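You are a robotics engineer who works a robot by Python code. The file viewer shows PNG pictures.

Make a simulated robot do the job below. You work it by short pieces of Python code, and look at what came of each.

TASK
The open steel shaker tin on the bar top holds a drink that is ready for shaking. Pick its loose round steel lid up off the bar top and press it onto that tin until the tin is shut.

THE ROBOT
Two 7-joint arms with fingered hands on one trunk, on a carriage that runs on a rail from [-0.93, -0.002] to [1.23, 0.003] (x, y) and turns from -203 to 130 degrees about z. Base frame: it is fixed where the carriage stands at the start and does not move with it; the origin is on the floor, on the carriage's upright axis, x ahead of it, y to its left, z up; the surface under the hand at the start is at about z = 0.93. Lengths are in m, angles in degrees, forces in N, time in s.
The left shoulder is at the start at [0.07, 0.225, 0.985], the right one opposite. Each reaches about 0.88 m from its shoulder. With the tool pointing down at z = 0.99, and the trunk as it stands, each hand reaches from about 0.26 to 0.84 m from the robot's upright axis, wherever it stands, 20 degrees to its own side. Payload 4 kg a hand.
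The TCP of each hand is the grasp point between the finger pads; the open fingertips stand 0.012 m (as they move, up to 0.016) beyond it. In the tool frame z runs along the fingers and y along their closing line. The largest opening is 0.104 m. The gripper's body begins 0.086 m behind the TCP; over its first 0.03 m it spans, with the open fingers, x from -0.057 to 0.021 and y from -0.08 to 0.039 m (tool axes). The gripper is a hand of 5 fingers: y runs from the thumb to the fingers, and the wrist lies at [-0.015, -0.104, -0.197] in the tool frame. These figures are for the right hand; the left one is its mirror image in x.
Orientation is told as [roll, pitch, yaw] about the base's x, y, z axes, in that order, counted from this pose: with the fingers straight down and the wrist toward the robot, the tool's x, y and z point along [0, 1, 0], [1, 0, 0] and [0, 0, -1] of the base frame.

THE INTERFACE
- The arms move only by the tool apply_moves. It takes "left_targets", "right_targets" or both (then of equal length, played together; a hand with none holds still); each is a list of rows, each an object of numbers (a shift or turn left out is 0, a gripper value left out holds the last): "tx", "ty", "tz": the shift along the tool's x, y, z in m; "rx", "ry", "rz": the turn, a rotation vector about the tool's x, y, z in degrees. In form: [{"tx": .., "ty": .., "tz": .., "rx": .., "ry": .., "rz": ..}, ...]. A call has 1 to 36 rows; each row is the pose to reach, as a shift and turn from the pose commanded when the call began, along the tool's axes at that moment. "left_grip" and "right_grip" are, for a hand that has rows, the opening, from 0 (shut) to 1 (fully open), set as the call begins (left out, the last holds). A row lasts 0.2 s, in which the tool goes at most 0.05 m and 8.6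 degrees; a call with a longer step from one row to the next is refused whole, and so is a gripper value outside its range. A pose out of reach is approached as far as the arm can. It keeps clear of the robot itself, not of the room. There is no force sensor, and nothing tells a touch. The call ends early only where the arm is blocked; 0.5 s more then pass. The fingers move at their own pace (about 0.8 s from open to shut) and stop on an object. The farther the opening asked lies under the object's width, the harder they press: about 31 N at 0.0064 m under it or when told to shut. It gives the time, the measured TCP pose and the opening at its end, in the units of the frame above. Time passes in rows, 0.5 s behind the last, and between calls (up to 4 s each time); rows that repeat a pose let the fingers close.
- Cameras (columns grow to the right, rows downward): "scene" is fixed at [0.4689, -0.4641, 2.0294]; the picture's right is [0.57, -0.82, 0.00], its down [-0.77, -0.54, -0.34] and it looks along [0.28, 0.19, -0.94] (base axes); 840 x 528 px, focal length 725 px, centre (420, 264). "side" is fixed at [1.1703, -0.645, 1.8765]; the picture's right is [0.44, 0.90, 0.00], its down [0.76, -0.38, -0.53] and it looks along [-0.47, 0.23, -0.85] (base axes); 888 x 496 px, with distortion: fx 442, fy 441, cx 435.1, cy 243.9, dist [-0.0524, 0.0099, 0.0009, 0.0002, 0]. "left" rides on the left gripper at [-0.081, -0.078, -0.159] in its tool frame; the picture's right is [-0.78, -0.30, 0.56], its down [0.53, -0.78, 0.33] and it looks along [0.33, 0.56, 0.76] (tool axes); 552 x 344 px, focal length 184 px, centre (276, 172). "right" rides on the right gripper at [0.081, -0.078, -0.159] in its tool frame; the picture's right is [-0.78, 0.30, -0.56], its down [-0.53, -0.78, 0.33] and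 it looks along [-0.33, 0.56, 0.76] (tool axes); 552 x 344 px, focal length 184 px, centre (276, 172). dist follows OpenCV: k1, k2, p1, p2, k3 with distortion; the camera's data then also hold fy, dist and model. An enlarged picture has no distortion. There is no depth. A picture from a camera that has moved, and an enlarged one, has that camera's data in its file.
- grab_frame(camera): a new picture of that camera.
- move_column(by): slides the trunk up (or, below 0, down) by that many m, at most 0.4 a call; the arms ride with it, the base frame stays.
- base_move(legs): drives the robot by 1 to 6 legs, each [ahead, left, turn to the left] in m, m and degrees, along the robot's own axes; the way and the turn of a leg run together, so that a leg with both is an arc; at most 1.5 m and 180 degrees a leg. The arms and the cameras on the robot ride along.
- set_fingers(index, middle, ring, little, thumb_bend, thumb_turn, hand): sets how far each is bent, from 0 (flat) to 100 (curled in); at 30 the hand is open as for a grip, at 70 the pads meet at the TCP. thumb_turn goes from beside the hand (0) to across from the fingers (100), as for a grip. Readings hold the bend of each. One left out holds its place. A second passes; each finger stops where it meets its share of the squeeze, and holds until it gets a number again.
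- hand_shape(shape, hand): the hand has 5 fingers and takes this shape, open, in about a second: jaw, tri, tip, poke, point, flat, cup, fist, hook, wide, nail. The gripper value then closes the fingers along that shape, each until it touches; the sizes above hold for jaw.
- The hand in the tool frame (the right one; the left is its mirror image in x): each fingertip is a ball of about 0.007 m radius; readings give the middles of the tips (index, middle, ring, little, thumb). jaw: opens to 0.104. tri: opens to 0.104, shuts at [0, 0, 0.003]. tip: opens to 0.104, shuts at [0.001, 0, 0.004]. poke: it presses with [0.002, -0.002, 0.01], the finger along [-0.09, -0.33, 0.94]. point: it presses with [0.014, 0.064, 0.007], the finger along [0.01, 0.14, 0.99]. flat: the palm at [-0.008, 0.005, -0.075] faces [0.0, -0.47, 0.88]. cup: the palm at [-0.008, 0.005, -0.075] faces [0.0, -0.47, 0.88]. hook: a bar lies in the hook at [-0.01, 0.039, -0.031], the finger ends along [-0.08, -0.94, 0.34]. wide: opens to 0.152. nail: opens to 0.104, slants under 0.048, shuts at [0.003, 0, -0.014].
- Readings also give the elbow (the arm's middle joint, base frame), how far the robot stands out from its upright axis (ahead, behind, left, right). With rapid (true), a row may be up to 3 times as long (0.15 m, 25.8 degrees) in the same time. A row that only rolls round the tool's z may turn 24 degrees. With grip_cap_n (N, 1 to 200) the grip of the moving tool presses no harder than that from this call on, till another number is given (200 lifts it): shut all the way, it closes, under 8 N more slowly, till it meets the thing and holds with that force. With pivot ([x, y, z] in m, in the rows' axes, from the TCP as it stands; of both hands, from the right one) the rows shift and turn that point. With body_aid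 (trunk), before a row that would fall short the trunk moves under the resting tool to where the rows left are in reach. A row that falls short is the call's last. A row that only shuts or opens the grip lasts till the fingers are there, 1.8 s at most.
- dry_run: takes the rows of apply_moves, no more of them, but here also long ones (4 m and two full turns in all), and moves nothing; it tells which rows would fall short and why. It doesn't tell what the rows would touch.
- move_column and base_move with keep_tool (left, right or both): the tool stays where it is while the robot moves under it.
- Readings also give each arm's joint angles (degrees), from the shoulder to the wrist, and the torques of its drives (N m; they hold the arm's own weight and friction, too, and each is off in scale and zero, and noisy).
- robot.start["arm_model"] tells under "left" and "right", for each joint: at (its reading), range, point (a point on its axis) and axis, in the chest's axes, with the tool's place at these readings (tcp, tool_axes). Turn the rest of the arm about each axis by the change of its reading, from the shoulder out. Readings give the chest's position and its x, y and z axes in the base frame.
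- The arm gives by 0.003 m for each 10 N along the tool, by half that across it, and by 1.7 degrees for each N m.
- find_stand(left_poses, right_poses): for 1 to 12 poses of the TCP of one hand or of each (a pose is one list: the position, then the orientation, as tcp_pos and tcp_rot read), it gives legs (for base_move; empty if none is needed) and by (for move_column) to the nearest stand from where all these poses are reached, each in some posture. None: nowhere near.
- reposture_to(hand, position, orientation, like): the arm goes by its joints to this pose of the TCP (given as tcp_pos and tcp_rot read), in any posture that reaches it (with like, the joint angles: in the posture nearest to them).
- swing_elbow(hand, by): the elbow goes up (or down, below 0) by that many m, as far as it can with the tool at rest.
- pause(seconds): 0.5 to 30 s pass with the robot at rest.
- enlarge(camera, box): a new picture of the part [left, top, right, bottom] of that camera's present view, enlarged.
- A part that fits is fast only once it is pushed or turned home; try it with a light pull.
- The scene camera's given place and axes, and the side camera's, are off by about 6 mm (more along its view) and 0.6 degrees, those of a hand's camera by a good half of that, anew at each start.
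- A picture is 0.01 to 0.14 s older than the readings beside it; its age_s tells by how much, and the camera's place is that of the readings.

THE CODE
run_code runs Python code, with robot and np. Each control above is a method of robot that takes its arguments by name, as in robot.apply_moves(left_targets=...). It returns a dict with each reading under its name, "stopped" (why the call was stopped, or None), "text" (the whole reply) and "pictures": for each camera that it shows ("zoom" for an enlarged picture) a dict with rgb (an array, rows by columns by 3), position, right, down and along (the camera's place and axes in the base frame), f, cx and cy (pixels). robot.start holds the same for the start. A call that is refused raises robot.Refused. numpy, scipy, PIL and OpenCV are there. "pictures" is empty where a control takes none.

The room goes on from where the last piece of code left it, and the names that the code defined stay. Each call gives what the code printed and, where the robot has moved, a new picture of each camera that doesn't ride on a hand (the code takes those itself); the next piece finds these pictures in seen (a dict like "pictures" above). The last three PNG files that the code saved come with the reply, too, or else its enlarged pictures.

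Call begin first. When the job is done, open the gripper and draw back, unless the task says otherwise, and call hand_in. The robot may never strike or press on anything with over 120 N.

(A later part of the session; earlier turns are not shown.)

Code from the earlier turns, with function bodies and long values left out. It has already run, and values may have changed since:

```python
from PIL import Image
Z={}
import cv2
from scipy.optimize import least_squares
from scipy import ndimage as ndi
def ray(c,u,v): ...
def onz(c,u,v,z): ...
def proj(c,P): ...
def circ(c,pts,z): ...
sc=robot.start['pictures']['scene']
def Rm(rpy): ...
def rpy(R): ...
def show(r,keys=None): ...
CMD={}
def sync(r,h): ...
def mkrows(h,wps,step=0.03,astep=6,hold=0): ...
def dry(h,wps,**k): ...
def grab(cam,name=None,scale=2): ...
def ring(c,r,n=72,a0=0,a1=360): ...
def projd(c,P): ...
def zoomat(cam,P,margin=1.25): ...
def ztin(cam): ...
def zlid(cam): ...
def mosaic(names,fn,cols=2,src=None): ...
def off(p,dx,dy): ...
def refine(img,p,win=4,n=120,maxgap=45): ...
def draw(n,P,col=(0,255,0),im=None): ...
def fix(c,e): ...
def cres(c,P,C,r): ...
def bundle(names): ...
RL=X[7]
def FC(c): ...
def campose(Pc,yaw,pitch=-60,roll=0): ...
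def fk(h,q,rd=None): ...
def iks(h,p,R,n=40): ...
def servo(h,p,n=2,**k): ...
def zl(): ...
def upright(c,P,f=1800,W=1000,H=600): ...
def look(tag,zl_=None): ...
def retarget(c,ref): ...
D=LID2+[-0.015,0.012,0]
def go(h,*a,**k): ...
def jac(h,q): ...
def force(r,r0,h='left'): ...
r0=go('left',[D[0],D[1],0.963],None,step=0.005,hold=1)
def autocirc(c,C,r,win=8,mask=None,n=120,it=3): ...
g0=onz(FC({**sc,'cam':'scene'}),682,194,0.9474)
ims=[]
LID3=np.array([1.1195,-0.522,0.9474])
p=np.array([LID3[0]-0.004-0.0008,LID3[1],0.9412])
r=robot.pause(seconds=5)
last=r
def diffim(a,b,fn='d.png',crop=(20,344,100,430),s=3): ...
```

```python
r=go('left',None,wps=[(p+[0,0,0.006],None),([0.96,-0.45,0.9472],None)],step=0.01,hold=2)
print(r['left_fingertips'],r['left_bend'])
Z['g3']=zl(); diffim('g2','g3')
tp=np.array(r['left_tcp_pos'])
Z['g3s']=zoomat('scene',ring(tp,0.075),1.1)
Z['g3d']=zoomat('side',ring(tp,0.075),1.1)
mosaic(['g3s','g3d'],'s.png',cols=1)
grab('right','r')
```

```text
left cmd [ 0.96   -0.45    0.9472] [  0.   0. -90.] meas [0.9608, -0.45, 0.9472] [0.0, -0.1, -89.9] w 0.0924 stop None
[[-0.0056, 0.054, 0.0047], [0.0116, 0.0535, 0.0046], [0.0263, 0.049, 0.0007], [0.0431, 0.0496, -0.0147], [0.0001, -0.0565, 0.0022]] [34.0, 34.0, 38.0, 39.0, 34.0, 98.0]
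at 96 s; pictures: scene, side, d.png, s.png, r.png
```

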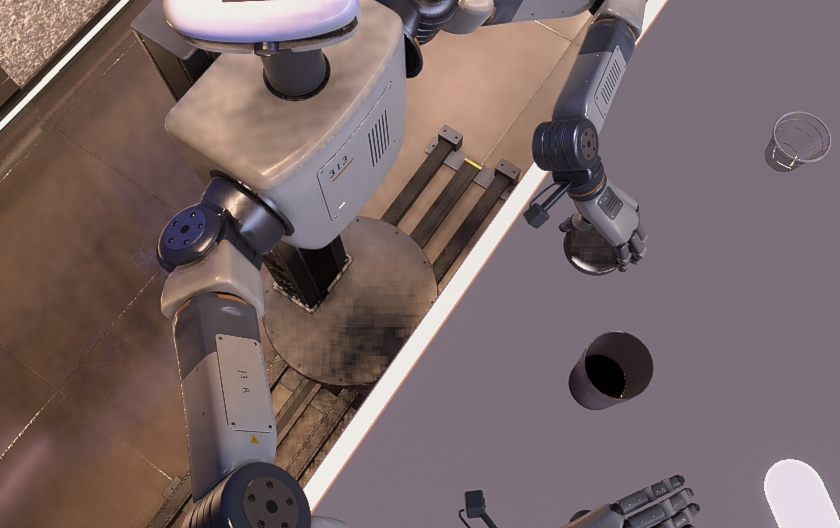

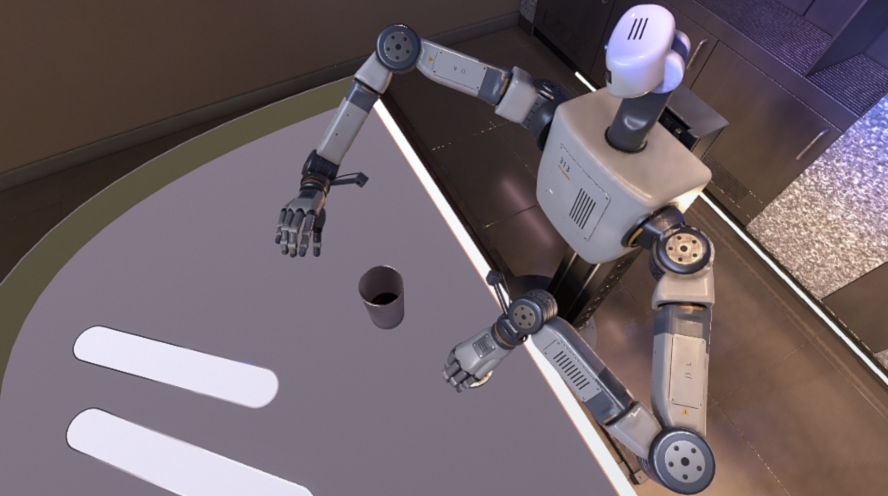

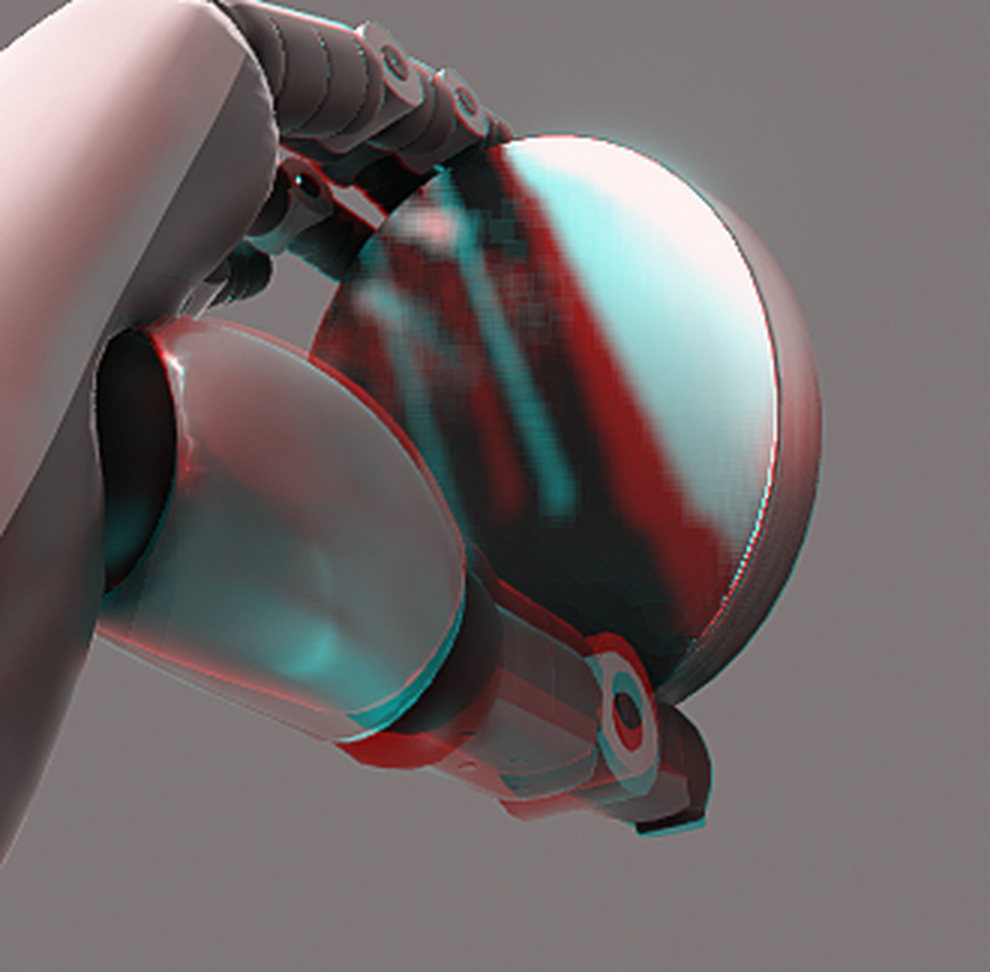

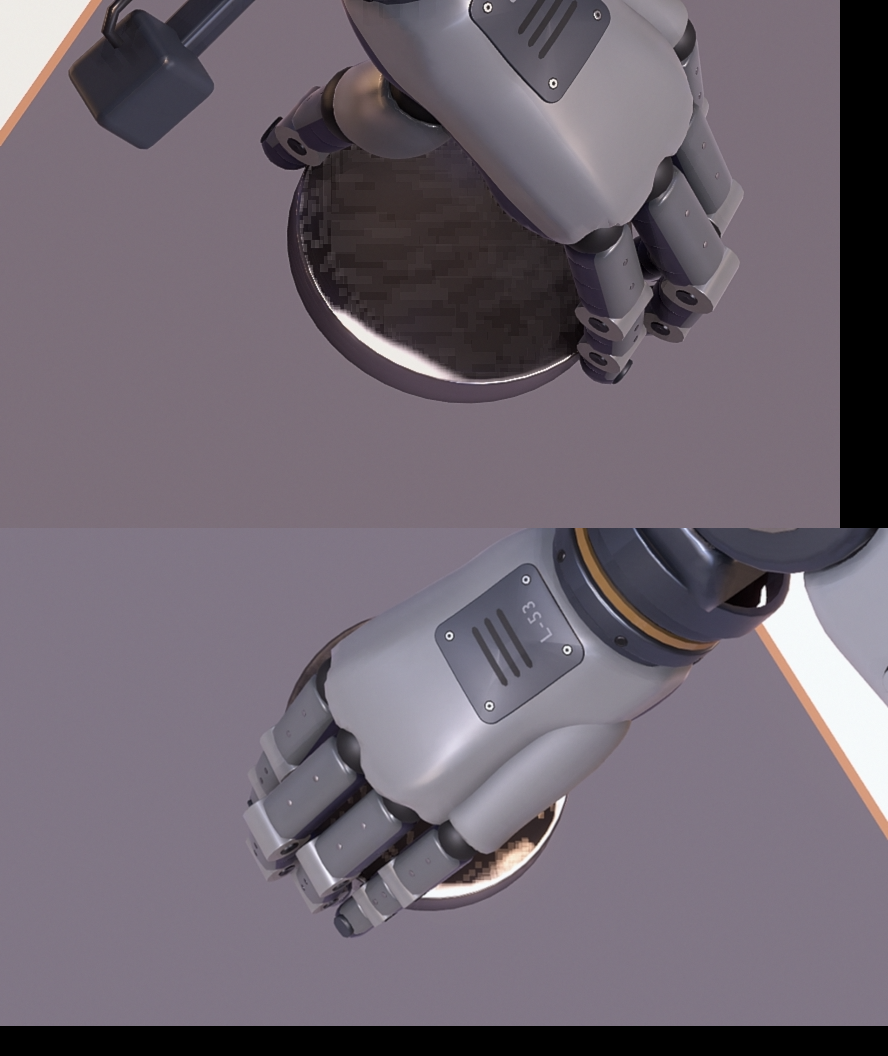

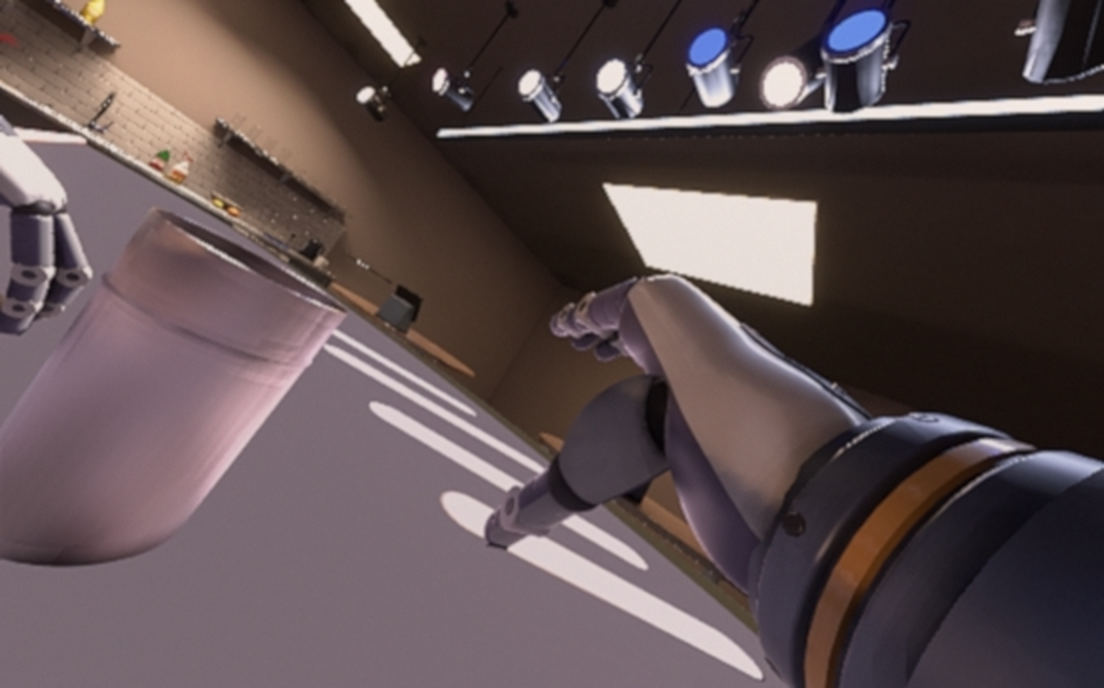

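```python
r=go('left',[0.96,-0.45,0.9425],None,step=0.003,hold=1)
r=go('left',[0.96,-0.45,0.9425],None,hold=3,grip=0.72)
print(r['left_fingertips'],r['left_bend'])
sync(last,'right')
for pc,yw,pt in [([0.47,-0.41,1.04],-18,-65),([0.47,-0.41,1.06],-22,-60)]:
    p2,R2=campose(pc,yw,pt); print(p2)
    dry('right',[(p2+[-0.02,-0.03,0.04],R2),(p2,R2)],step=0.03)
```

```text
left cmd [ 0.96   -0.45    0.9425] [  0.   0. -90.] meas [0.9621, -0.4508, 0.943] [0.0, -0.1, -89.9] w 0.0931 stop None
left cmd [ 0.96   -0.45    0.9425] [  0.   0. -90.] meas [0.9621, -0.4508, 0.9429] [0.0, -0.1, -89.9] w 0.1076 stop None
[[-0.0069, 0.0576, 0.0035], [0.0099, 0.0624, 0.0016], [0.0268, 0.0619, -0.0009], [0.043, 0.0588, -0.0199], [-0.0001, -0.0629, 0.0004]] [31.0, 29.0, 29.0, 29.0, 38.0, 97.0]
[ 0.6133705  -0.54175234  1.0434957 ]
every row is in reach
right fingertips at the last pose, as now bent (base frame): [[0.64, -0.543, 1.094], [0.636, -0.56, 1.094], [0.627, -0.575, 1.096], [0.606, -0.584, 1.103], [0.59, -0.533, 0.989]]
[ 0.60348844 -0.55129414  1.04804998]
every row is in reach
right fingertips at the last pose, as now bent (base frame): [[0.634, -0.556, 1.096], [0.629, -0.573, 1.096], [0.619, -0.587, 1.098], [0.598, -0.594, 1.106], [0.576, -0.54, 0.995]]
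at 98 s; pictures: scene, side
```

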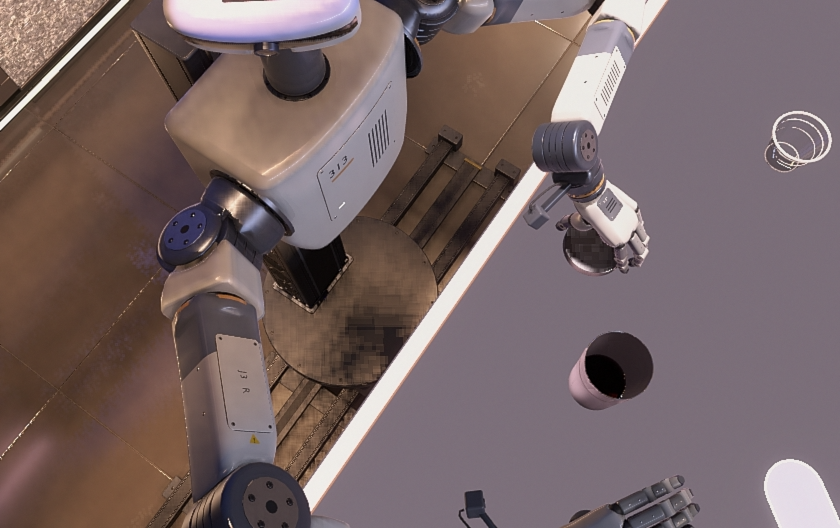

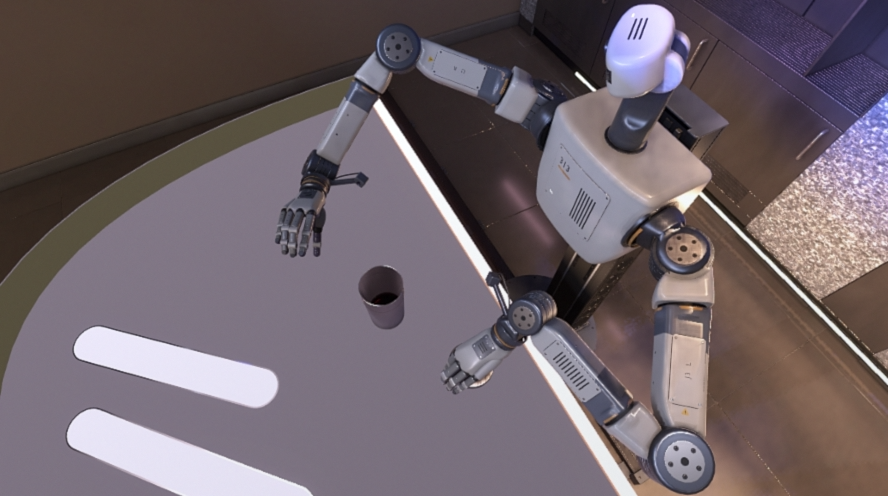

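```python
p2,R2=campose([0.47,-0.41,1.04],-18,-65)
r=go('right',None,wps=[(p2+[-0.02,-0.03,0.04],R2),(p2,R2)],step=0.02,hold=2); print(r['right_elbow'],r['right_joint angles'])
def sideview(f=3200,dz=0.025):
    tp=np.array(last['left_tcp_pos'])
    z=zoomat('right',np.vstack([ring(tp-[0,0,0.015],0.07),ring(tp+[0,0,0.06],0.07)]),1.0)
    return upright(FC(z),tp+[0,0,dz],f=f,W=1100,H=620)
v=sideview(); Image.fromarray(v['rgb']).save('u.png')
```

```text
right cmd [ 0.6134 -0.5418  1.0435] [  0. -65. -18.] meas [0.6114, -0.5422, 1.0433] [-0.3, -64.5, -18.0] w 0.1039 stop None
[0.3163, -0.282, 1.2667] [-66.5, 128.9, 22.6, 93.4, 60.1, 72.0, 30.4]
at 101 s; pictures: scene, side, u.png
```

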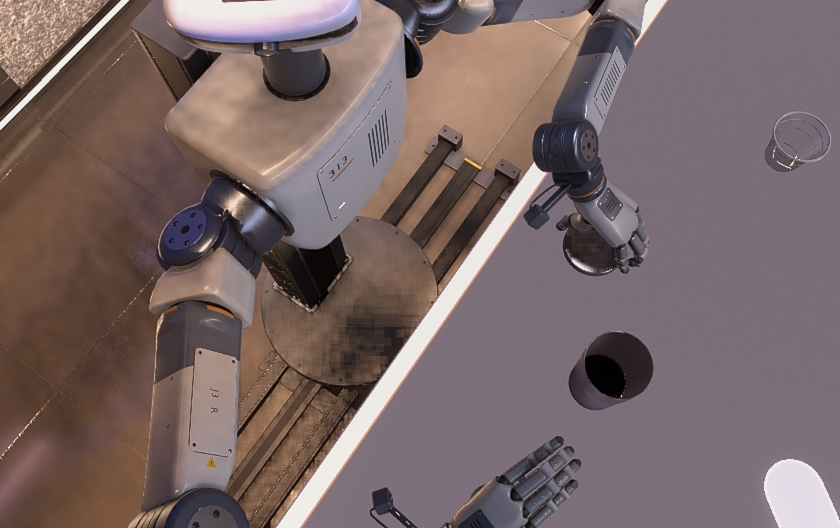

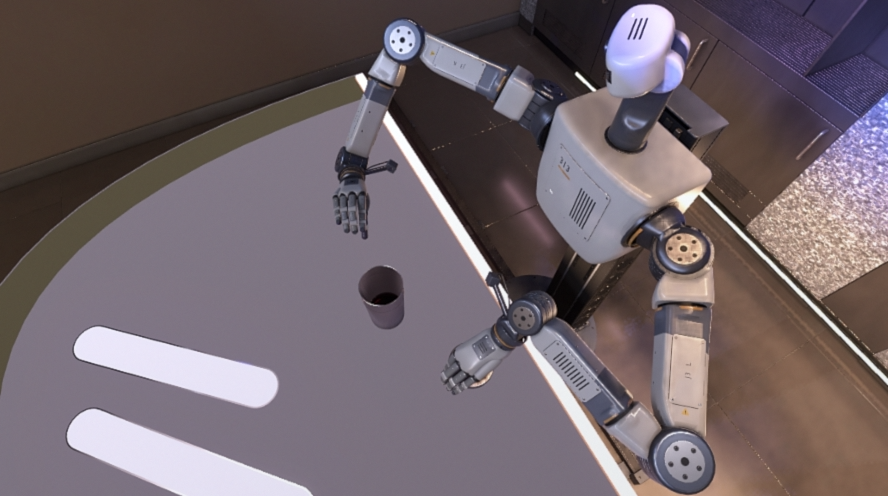

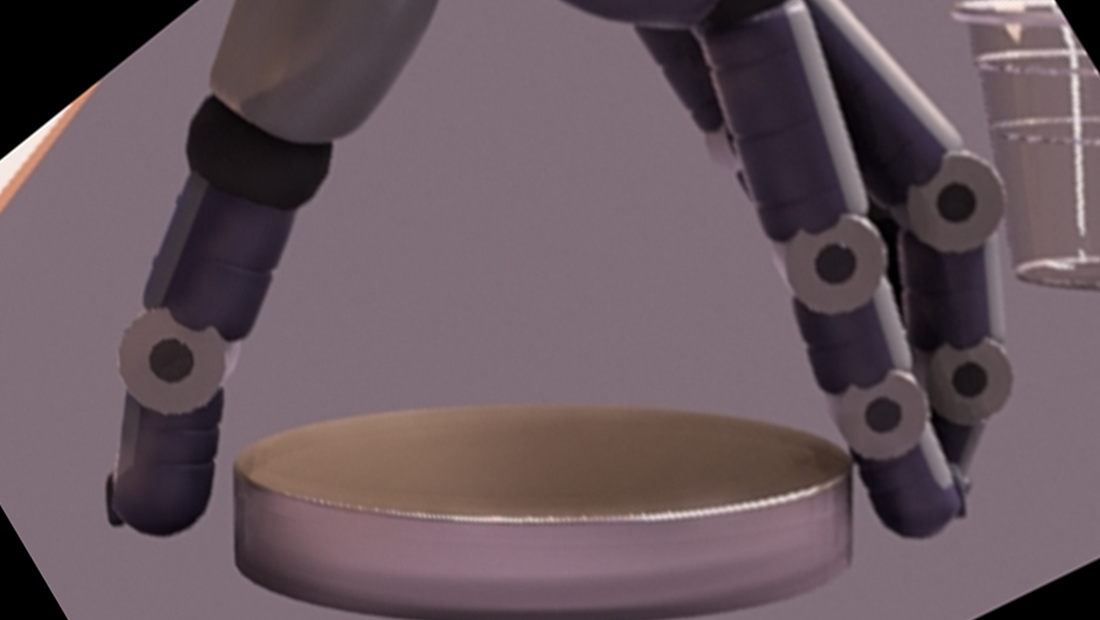

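```python
r=go('left',[0.96,-0.45,0.9425],None,hold=3,grip=0.80)
r=go('left',[0.96,-0.45,0.99],None,step=0.012,hold=1)
ims=[]
def snap(tag):
    v=sideview(f=2400,dz=0.02); im=v['rgb'][100:520,130:970].copy(); cv2.putText(im,tag,(300,400),0,0.8,(255,255,0),2); ims.append(im)
    print(tag,last['left_width'],last['left_fingertips'],last['left_bend'])
r=go('left',[0.96,-0.45,0.99],None,hold=4,grip=0.64); snap('wide .64')
last=robot.hand_shape(shape='jaw',hand='left')
r=go('left',[0.96,-0.45,0.99],None,hold=4,grip=0.93); snap('jaw .93')
last=robot.set_fingers(hand='left',index=15,middle=26,ring=29,little=20,thumb_bend=40,thumb_turn=98); snap('i15 m26 r29 t40')
last=robot.set_fingers(hand='left',index=40,middle=38,ring=40,little=20,thumb_bend=27,thumb_turn=98); snap('i40 m38 r40 t27')
mosaic(ims,'m.png')
```

```text
left cmd [ 0.96   -0.45    0.9425] [  0.   0. -90.] meas [0.9624, -0.451, 0.9427] [0.0, -0.1, -89.9] w 0.1225 stop None
left cmd [ 0.96 -0.45  0.99] [  0.   0. -90.] meas [0.9608, -0.4507, 0.9899] [0.0, -0.1, -89.9] w 0.1225 stop None
left cmd [ 0.96 -0.45  0.99] [  0.   0. -90.] meas [0.9607, -0.4509, 0.9897] [0.0, -0.1, -89.9] w 0.0953 stop None
wide .64 0.0953 [[-0.0065, 0.0549, 0.0041], [0.011, 0.0558, 0.0036], [0.0268, 0.056, 0.0001], [0.0431, 0.0556, -0.0175], [0.0005, -0.057, 0.0027]] [33.0, 33.0, 32.0, 33.0, 33.0, 97.0]
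left cmd [ 0.96 -0.45  0.99] [  0.   0. -90.] meas [0.9607, -0.451, 0.9898] [0.0, -0.1, -89.9] w 0.0971 stop None
jaw .93 0.0971 [[-0.0056, 0.0539, 0.0044], [0.0112, 0.0556, 0.0039], [0.0269, 0.0555, 0.0], [0.0432, 0.055, -0.0181], [-0.0005, -0.056, 0.0028]] [33.0, 32.0, 33.0, 33.0, 33.0, 98.0]
i15 m26 r29 t40 0.0948 [[-0.0069, 0.0628, 0.0009], [0.0107, 0.065, 0.0027], [0.0288, 0.062, -0.0003], [0.0463, 0.0627, -0.0226], [-0.0026, -0.0474, 0.0032]] [29.0, 26.0, 28.0, 23.0, 46.0, 97.0]
i40 m38 r40 t27 0.0964 [[-0.0061, 0.0529, 0.004], [0.0114, 0.0504, 0.0052], [0.0264, 0.0518, 0.0014], [0.0465, 0.0637, -0.0239], [-0.0043, -0.0578, 0.0018]] [34.0, 37.0, 36.0, 20.0, 31.0, 95.0]
at 110 s; pictures: scene, side, m.png
```

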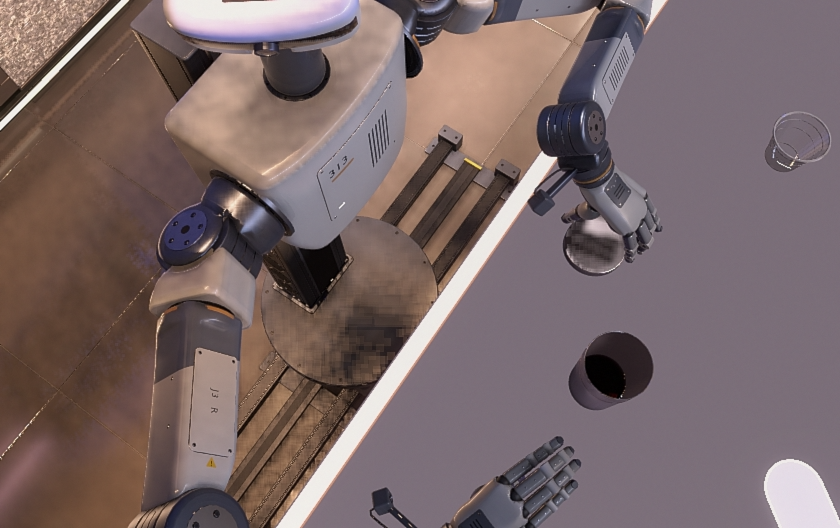

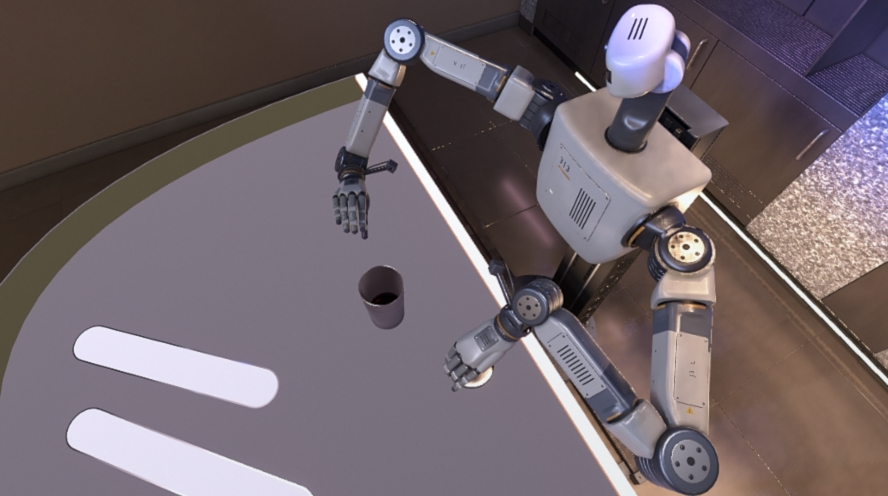

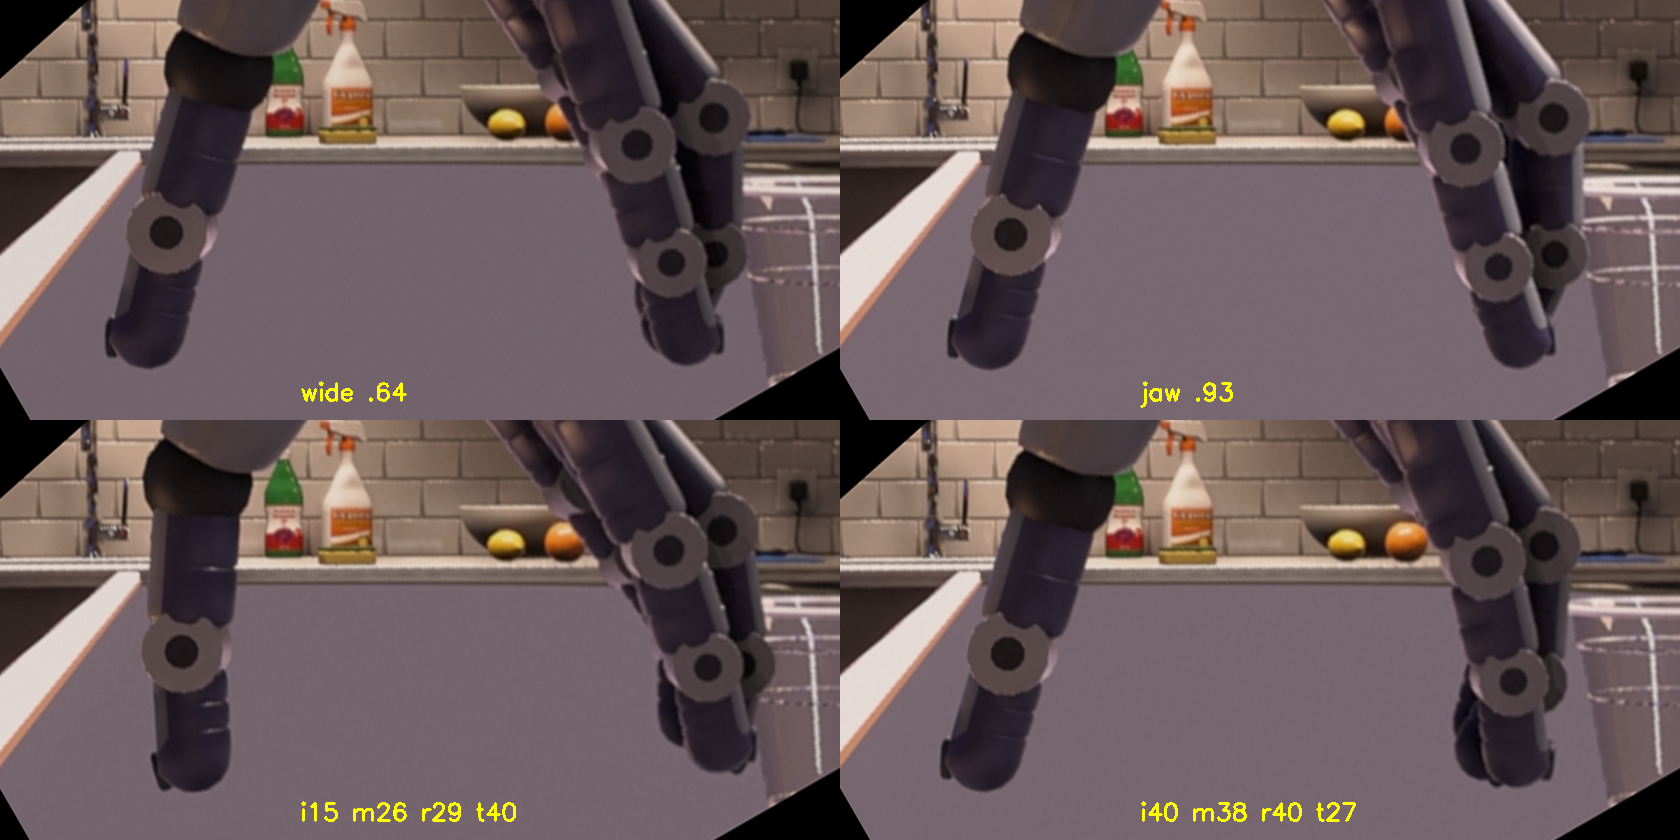

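```python
ims=[]
last=robot.pause(seconds=1); snap('after pause')
last=robot.set_fingers(hand='left',index=5,middle=22,ring=23,little=10,thumb_bend=34,thumb_turn=100); snap('i5 m22 r23 t34')
print(last['text'])
last=robot.pause(seconds=1.5); snap('after pause')
last=robot.set_fingers(hand='left',middle=27,ring=30,thumb_bend=42); last=robot.pause(seconds=1); snap('m27 r30 t42')
mosaic(ims,'m.png')
```

```text
after pause 0.0977 [[-0.0063, 0.0495, 0.0037], [0.0106, 0.0489, 0.0041], [0.0271, 0.0482, 0.0013], [0.0465, 0.0637, -0.0239], [-0.0037, -0.0622, 0.0004]] [37.0, 38.0, 38.0, 20.0, 33.0, 96.0]
i5 m22 r23 t34 0.1066 [[-0.0083, 0.0666, -0.0007], [0.0118, 0.0687, 0.0017], [0.0284, 0.0649, -0.0022], [0.0465, 0.0637, -0.0239], [-0.0005, -0.0548, 0.0029]] [26.0, 25.0, 26.0, 19.0, 35.0, 98.0]
time_s: 112.1
left_tcp_pos: [0.9607, -0.451, 0.9898]
left_tcp_rot: [0.0, -0.1, -89.9]
left_width: 0.1066
left_shape: fingers
left_bend: [26.0, 25.0, 26.0, 19.0, 35.0, 98.0]
left_fingertips: [[-0.0083, 0.0666, -0.0007], [0.0118, 0.0687, 0.0017], [0.0284, 0.0649, -0.0022], [0.0465, 0.0637, -0.0239], [-0.0005, -0.0548, 0.0029]]
left_joint angles: [71.4, 52.6, -71.8, 136.4, -132.1, 92.8, -103.3]
left_joint torques: [12.24, 1.95, 8.13, -0.31, -0.66, -0.23, -0.02]
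left_elbow: [1.2843, -0.2771, 1.1321]
right_tcp_pos: [0.6112, -0.5422, 1.0433]
right_tcp_rot: [-0.3, -64.5, -18.0]
right_width: 0.1039
right_shape: jaw
right_bend: [30.0, 30.0, 30.0, 30.0, 30.0, 97.0]
right_fingertips: [[0.0056, 0.0578, 0.0034], [-0.0115, 0.0589, 0.0041], [-0.0278, 0.059, -0.0002], [-0.0427, 0.0568, -0.0188], [-0.0002, -0.0588, 0.0017]]
right_joint angles: [-66.5, 128.9, 22.6, 93.4, 60.1, 72.0, 30.4]
right_joint torques: [16.1, 3.43, 5.36, -1.03, 0.58, 0.96, 0.03]
right_elbow: [0.3163, -0.282, 1.2667]
trunk travel left (down, up): [-0.692, 0.248]
robot x, y, heading: [0.7997, 0.0018, -89.5]
stands out: [0.594, 0.228, 0.652, 1.949]
chest position: [0.7985, 0.0026, 1.1963]
chest axes: [[0.0089, -1.0, 0.0], [1.0, 0.0089, 0.0], [0.0, 0.0, 1.0]]
after pause 0.1226 [[-0.009, 0.0811, -0.0088], [0.0109, 0.0727, 0.0018], [0.0293, 0.0693, -0.0031], [0.0488, 0.0642, -0.0243], [-0.0001, -0.0556, 0.0029]] [13.0, 22.0, 23.0, 18.0, 33.0, 98.0]
m27 r30 t42 0.1447 [[-0.0109, 0.0955, -0.0217], [0.0103, 0.064, 0.0022], [0.0278, 0.0598, 0.0001], [0.0488, 0.0642, -0.0243], [0.0015, -0.0634, -0.0011]] [1.0, 27.0, 30.0, 18.0, 9.0, 100.0]
at 116 s; pictures: scene, side, m.png
```

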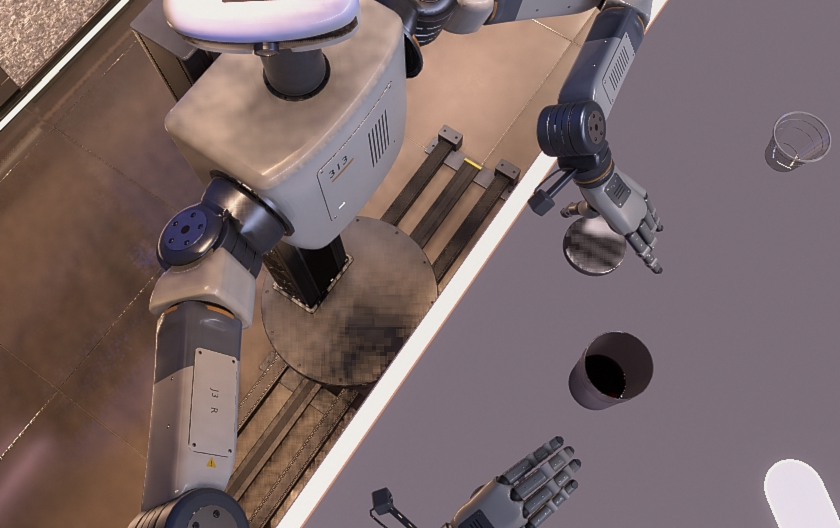

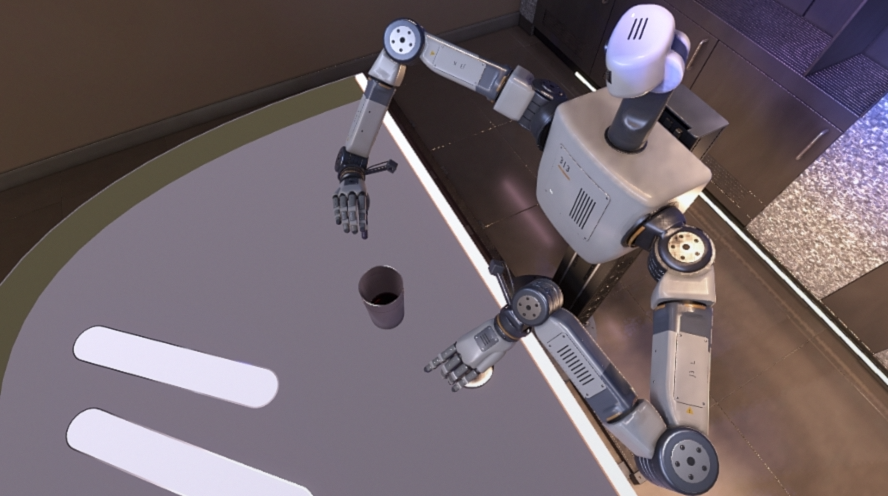

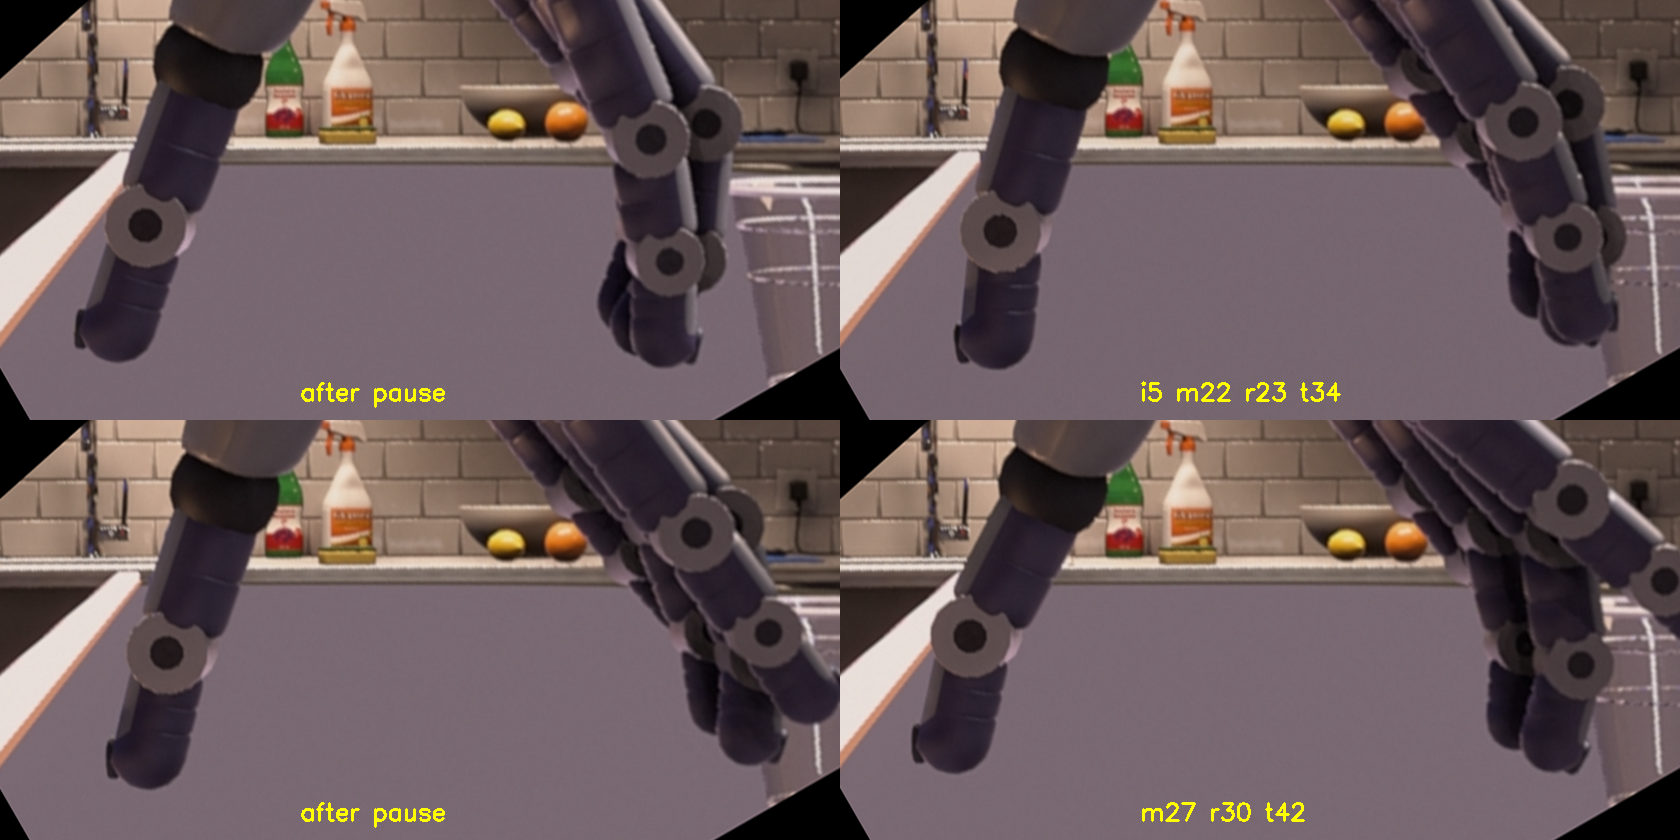

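```python
def st(tag=''):
    t=np.array(last['left_fingertips']); print(f"{tag:28s} t={last['time_s']} w={last['left_width']} bend={last['left_bend']} i={t[0]} m={t[1]} r={t[2]} th={t[4]}")
def sf(n=1,**k):
    global last
    last=robot.set_fingers(hand='left',**k); st(str(list(k.values())))
    for i in range(n): last=robot.pause(seconds=1); st('  pause')
for i in range(2): last=robot.pause(seconds=1); st('pause')
sf(2,thumb_bend=42,thumb_turn=98)
sf(2,index=20,middle=27,ring=30,little=20,thumb_bend=42,thumb_turn=100)
ims=[]; snap('A')
sf(2,index=20,middle=22,ring=24,little=20,thumb_bend=36,thumb_turn=100); snap('B')
mosaic(ims,'m.png')
```

```text
pause                        t=117.0 w=0.1443 bend=[1.0, 27.0, 30.0, 18.0, 9.0, 100.0] i=[-0.0109  0.0955 -0.0217] m=[0.0103 0.064  0.0022] r=[0.0278 0.0598 0.0001] th=[ 0.0026 -0.0623 -0.0001]
pause                        t=118.0 w=0.1441 bend=[1.0, 27.0, 30.0, 18.0, 8.0, 100.0] i=[-0.0109  0.0955 -0.0217] m=[0.0103 0.064  0.0022] r=[0.0278 0.0598 0.0001] th=[ 0.0026 -0.0623 -0.0001]
[42, 98]                     t=119.2 w=0.1444 bend=[1.0, 27.0, 30.0, 18.0, 6.0, 100.0] i=[-0.0109  0.0955 -0.0217] m=[0.0103 0.064  0.0022] r=[0.0278 0.0598 0.0001] th=[-0.0035 -0.0632 -0.0015]
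  pause                      t=120.2 w=0.1447 bend=[1.0, 27.0, 30.0, 18.0, 7.0, 100.0] i=[-0.0109  0.0955 -0.0217] m=[0.0103 0.064  0.0022] r=[0.0278 0.0598 0.0001] th=[-0.0035 -0.0632 -0.0015]
  pause                      t=121.2 w=0.1447 bend=[1.0, 27.0, 30.0, 18.0, 7.0, 100.0] i=[-0.0109  0.0955 -0.0217] m=[0.0103 0.064  0.0022] r=[0.0278 0.0598 0.0001] th=[-0.0035 -0.0632 -0.0015]
[20, 27, 30, 20, 42, 100]    t=122.5 w=0.1331 bend=[10.0, 27.0, 30.0, 19.0, 9.0, 100.0] i=[-0.0088  0.086  -0.0147] m=[0.0103 0.064  0.0022] r=[0.0278 0.0598 0.0001] th=[ 0.0015 -0.0614  0.    ]
  pause                      t=123.5 w=0.1272 bend=[15.0, 27.0, 30.0, 19.0, 13.0, 99.0] i=[-0.008   0.0801 -0.0086] m=[0.0103 0.064  0.0022] r=[0.0278 0.0598 0.0001] th=[ 0.0015 -0.0614  0.    ]
  pause                      t=124.5 w=0.1197 bend=[21.0, 27.0, 30.0, 19.0, 17.0, 99.0] i=[-0.0078  0.0743 -0.0046] m=[0.0103 0.064  0.0022] r=[0.0278 0.0598 0.0001] th=[ 0.0015 -0.0614  0.    ]
A 0.1197 [[-0.0078, 0.0743, -0.0046], [0.0103, 0.064, 0.0022], [0.0278, 0.0598, 0.0001], [0.0463, 0.0652, -0.0245], [0.0015, -0.0614, 0.0]] [21.0, 27.0, 30.0, 19.0, 17.0, 99.0]
[20, 22, 24, 20, 36, 100]    t=125.9 w=0.1159 bend=[21.0, 22.0, 24.0, 19.0, 34.0, 98.0] i=[-0.0079  0.0728 -0.0033] m=[0.0108 0.0727 0.0018] r=[ 0.0274  0.0676 -0.0035] th=[ 0.0012 -0.0574  0.002 ]
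  pause                      t=126.9 w=0.1178 bend=[19.0, 22.0, 24.0, 19.0, 26.0, 98.0] i=[-0.0079  0.0728 -0.0033] m=[0.0108 0.0727 0.0018] r=[ 0.0274  0.0676 -0.0035] th=[ 0.0009 -0.0594  0.0014]
  pause                      t=127.9 w=0.1157 bend=[19.0, 22.0, 24.0, 19.0, 34.0, 99.0] i=[-0.0079  0.0728 -0.0033] m=[0.0108 0.0727 0.0018] r=[ 0.0274  0.0676 -0.0035] th=[ 0.001  -0.056   0.0019]
B 0.1157 [[-0.0079, 0.0728, -0.0033], [0.0108, 0.0727, 0.0018], [0.0274, 0.0676, -0.0035], [0.0463, 0.0652, -0.0245], [0.001, -0.056, 0.0019]] [19.0, 22.0, 24.0, 19.0, 34.0, 99.0]
at 128 s; pictures: scene, side, m.png
```

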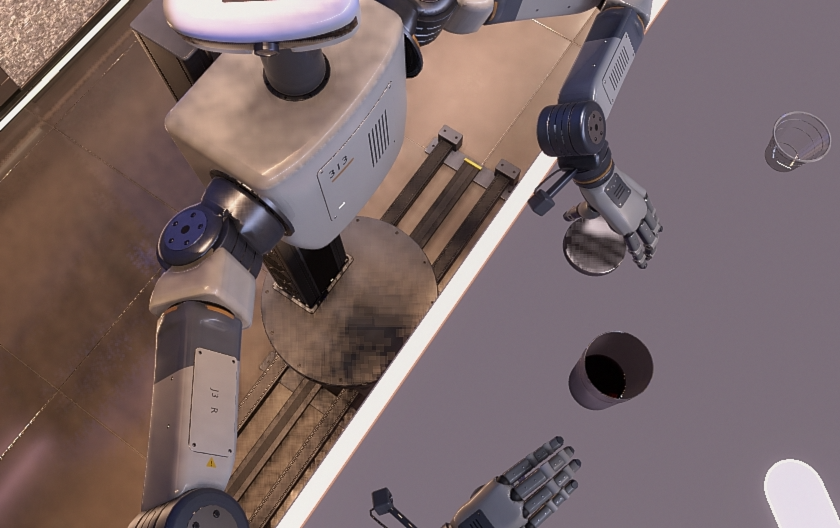

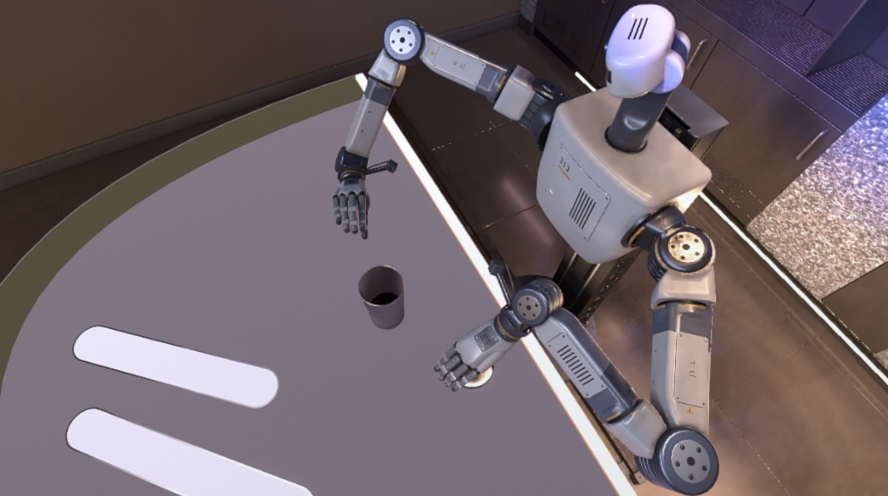

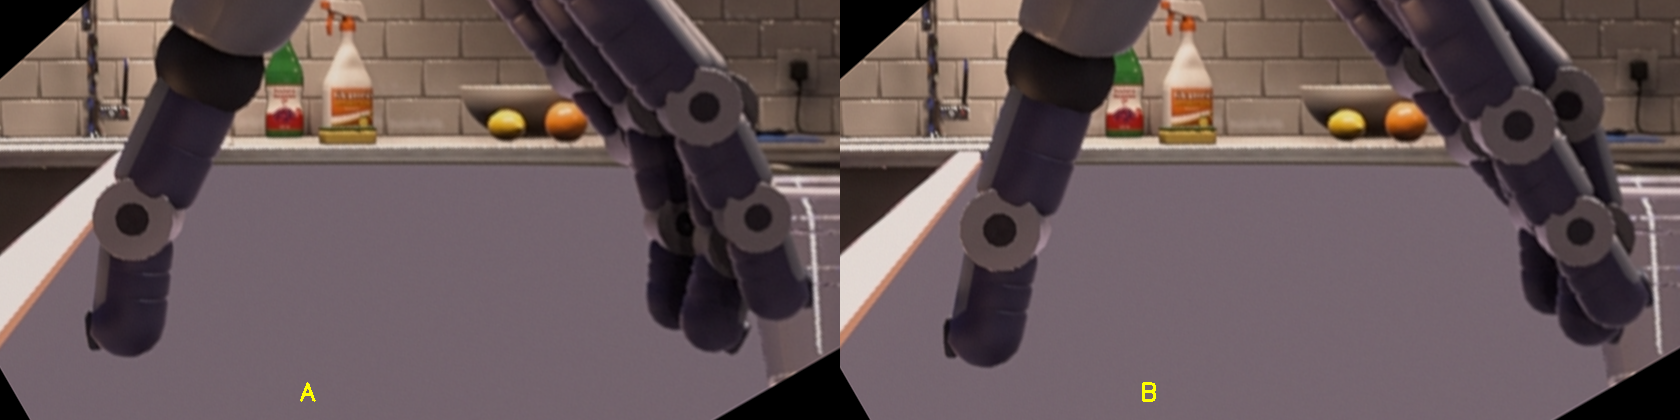

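```python
r=go('left',[0.96,-0.45,0.99],None,hold=1,grip_cap_n=200); print(r['left_shape']); st()
ims=[]
sf(1,index=20,middle=22,ring=24,little=20,thumb_bend=36,thumb_turn=100); snap('open')
sf(1,middle=27,ring=30,thumb_bend=42); snap('27 30 42')
sf(1,middle=30,ring=33,thumb_bend=46); snap('30 33 46')
sf(1,middle=22,ring=24,thumb_bend=36); snap('open again')
mosaic(ims,'m.png')
```

```text
left cmd [ 0.96 -0.45  0.99] [  0.   0. -90.] meas [0.9607, -0.4509, 0.9898] [0.0, -0.1, -89.9] w 0.1106 stop None
fingers
                             t=128.6 w=0.1106 bend=[21.0, 22.0, 24.0, 21.0, 33.0, 98.0] i=[-0.0079  0.0728 -0.0033] m=[0.0108 0.0727 0.0018] r=[ 0.0274  0.0676 -0.0035] th=[-0.0001 -0.0524  0.0028]
[20, 22, 24, 20, 36, 100]    t=129.5 w=0.1094 bend=[20.0, 22.0, 24.0, 20.0, 33.0, 98.0] i=[-0.0079  0.0702 -0.003 ] m=[0.0108 0.0727 0.0018] r=[ 0.0274  0.0676 -0.0035] th=[-0.0004 -0.0519  0.0031]
  pause                      t=130.5 w=0.1094 bend=[20.0, 22.0, 24.0, 20.0, 33.0, 98.0] i=[-0.0079  0.0702 -0.003 ] m=[0.0108 0.0727 0.0018] r=[ 0.0274  0.0676 -0.0035] th=[-0.0004 -0.0519  0.0031]
open 0.1094 [[-0.0079, 0.0702, -0.003], [0.0108, 0.0727, 0.0018], [0.0274, 0.0676, -0.0035], [0.0462, 0.0639, -0.0236], [-0.0004, -0.0519, 0.0031]] [20.0, 22.0, 24.0, 20.0, 33.0, 98.0]
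[27, 30, 42]                 t=131.4 w=0.1015 bend=[20.0, 27.0, 30.0, 20.0, 37.0, 98.0] i=[-0.0079  0.0702 -0.003 ] m=[0.0107 0.0642 0.003 ] r=[ 0.0281  0.0602 -0.0001] th=[ 0.0002 -0.045   0.0029]
  pause                      t=132.4 w=0.101 bend=[20.0, 27.0, 30.0, 20.0, 41.0, 98.0] i=[-0.0079  0.0702 -0.003 ] m=[0.0107 0.0642 0.003 ] r=[ 0.0281  0.0602 -0.0001] th=[-0.0002 -0.0434  0.0032]
27 30 42 0.101 [[-0.0079, 0.0702, -0.003], [0.0107, 0.0642, 0.003], [0.0281, 0.0602, -0.0001], [0.0462, 0.0639, -0.0236], [-0.0002, -0.0434, 0.0032]] [20.0, 27.0, 30.0, 20.0, 41.0, 98.0]
[30, 33, 46]                 t=133.5 w=0.0954 bend=[20.0, 30.0, 33.0, 20.0, 58.0, 99.0] i=[-0.0079  0.0702 -0.003 ] m=[0.0117 0.0607 0.0037] r=[0.0272 0.0558 0.0001] th=[ 0.001  -0.0392  0.0034]
  pause                      t=134.5 w=0.0954 bend=[20.0, 30.0, 33.0, 20.0, 58.0, 99.0] i=[-0.0079  0.0702 -0.003 ] m=[0.0117 0.0607 0.0037] r=[0.0272 0.0558 0.0001] th=[ 0.001  -0.0392  0.0034]
30 33 46 0.0954 [[-0.0079, 0.0702, -0.003], [0.0117, 0.0607, 0.0037], [0.0272, 0.0558, 0.0001], [0.0462, 0.0639, -0.0236], [0.001, -0.0392, 0.0034]] [20.0, 30.0, 33.0, 20.0, 58.0, 99.0]
[22, 24, 36]                 t=135.3 w=0.1092 bend=[20.0, 22.0, 24.0, 20.0, 32.0, 98.0] i=[-0.0079  0.0702 -0.003 ] m=[0.0106 0.0734 0.0013] r=[ 0.0283  0.0673 -0.0034] th=[ 0.0008 -0.0519  0.0028]
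  pause                      t=136.3 w=0.109 bend=[20.0, 22.0, 24.0, 20.0, 33.0, 98.0] i=[-0.0079  0.0702 -0.003 ] m=[0.0106 0.0734 0.0013] r=[ 0.0283  0.0673 -0.0034] th=[ 0.0008 -0.0519  0.0028]
open again 0.109 [[-0.0079, 0.0702, -0.003], [0.0106, 0.0734, 0.0013], [0.0283, 0.0673, -0.0034], [0.0462, 0.0639, -0.0236], [0.0008, -0.0519, 0.0028]] [20.0, 22.0, 24.0, 20.0, 33.0, 98.0]
at 136 s; pictures: scene, side, m.png
```

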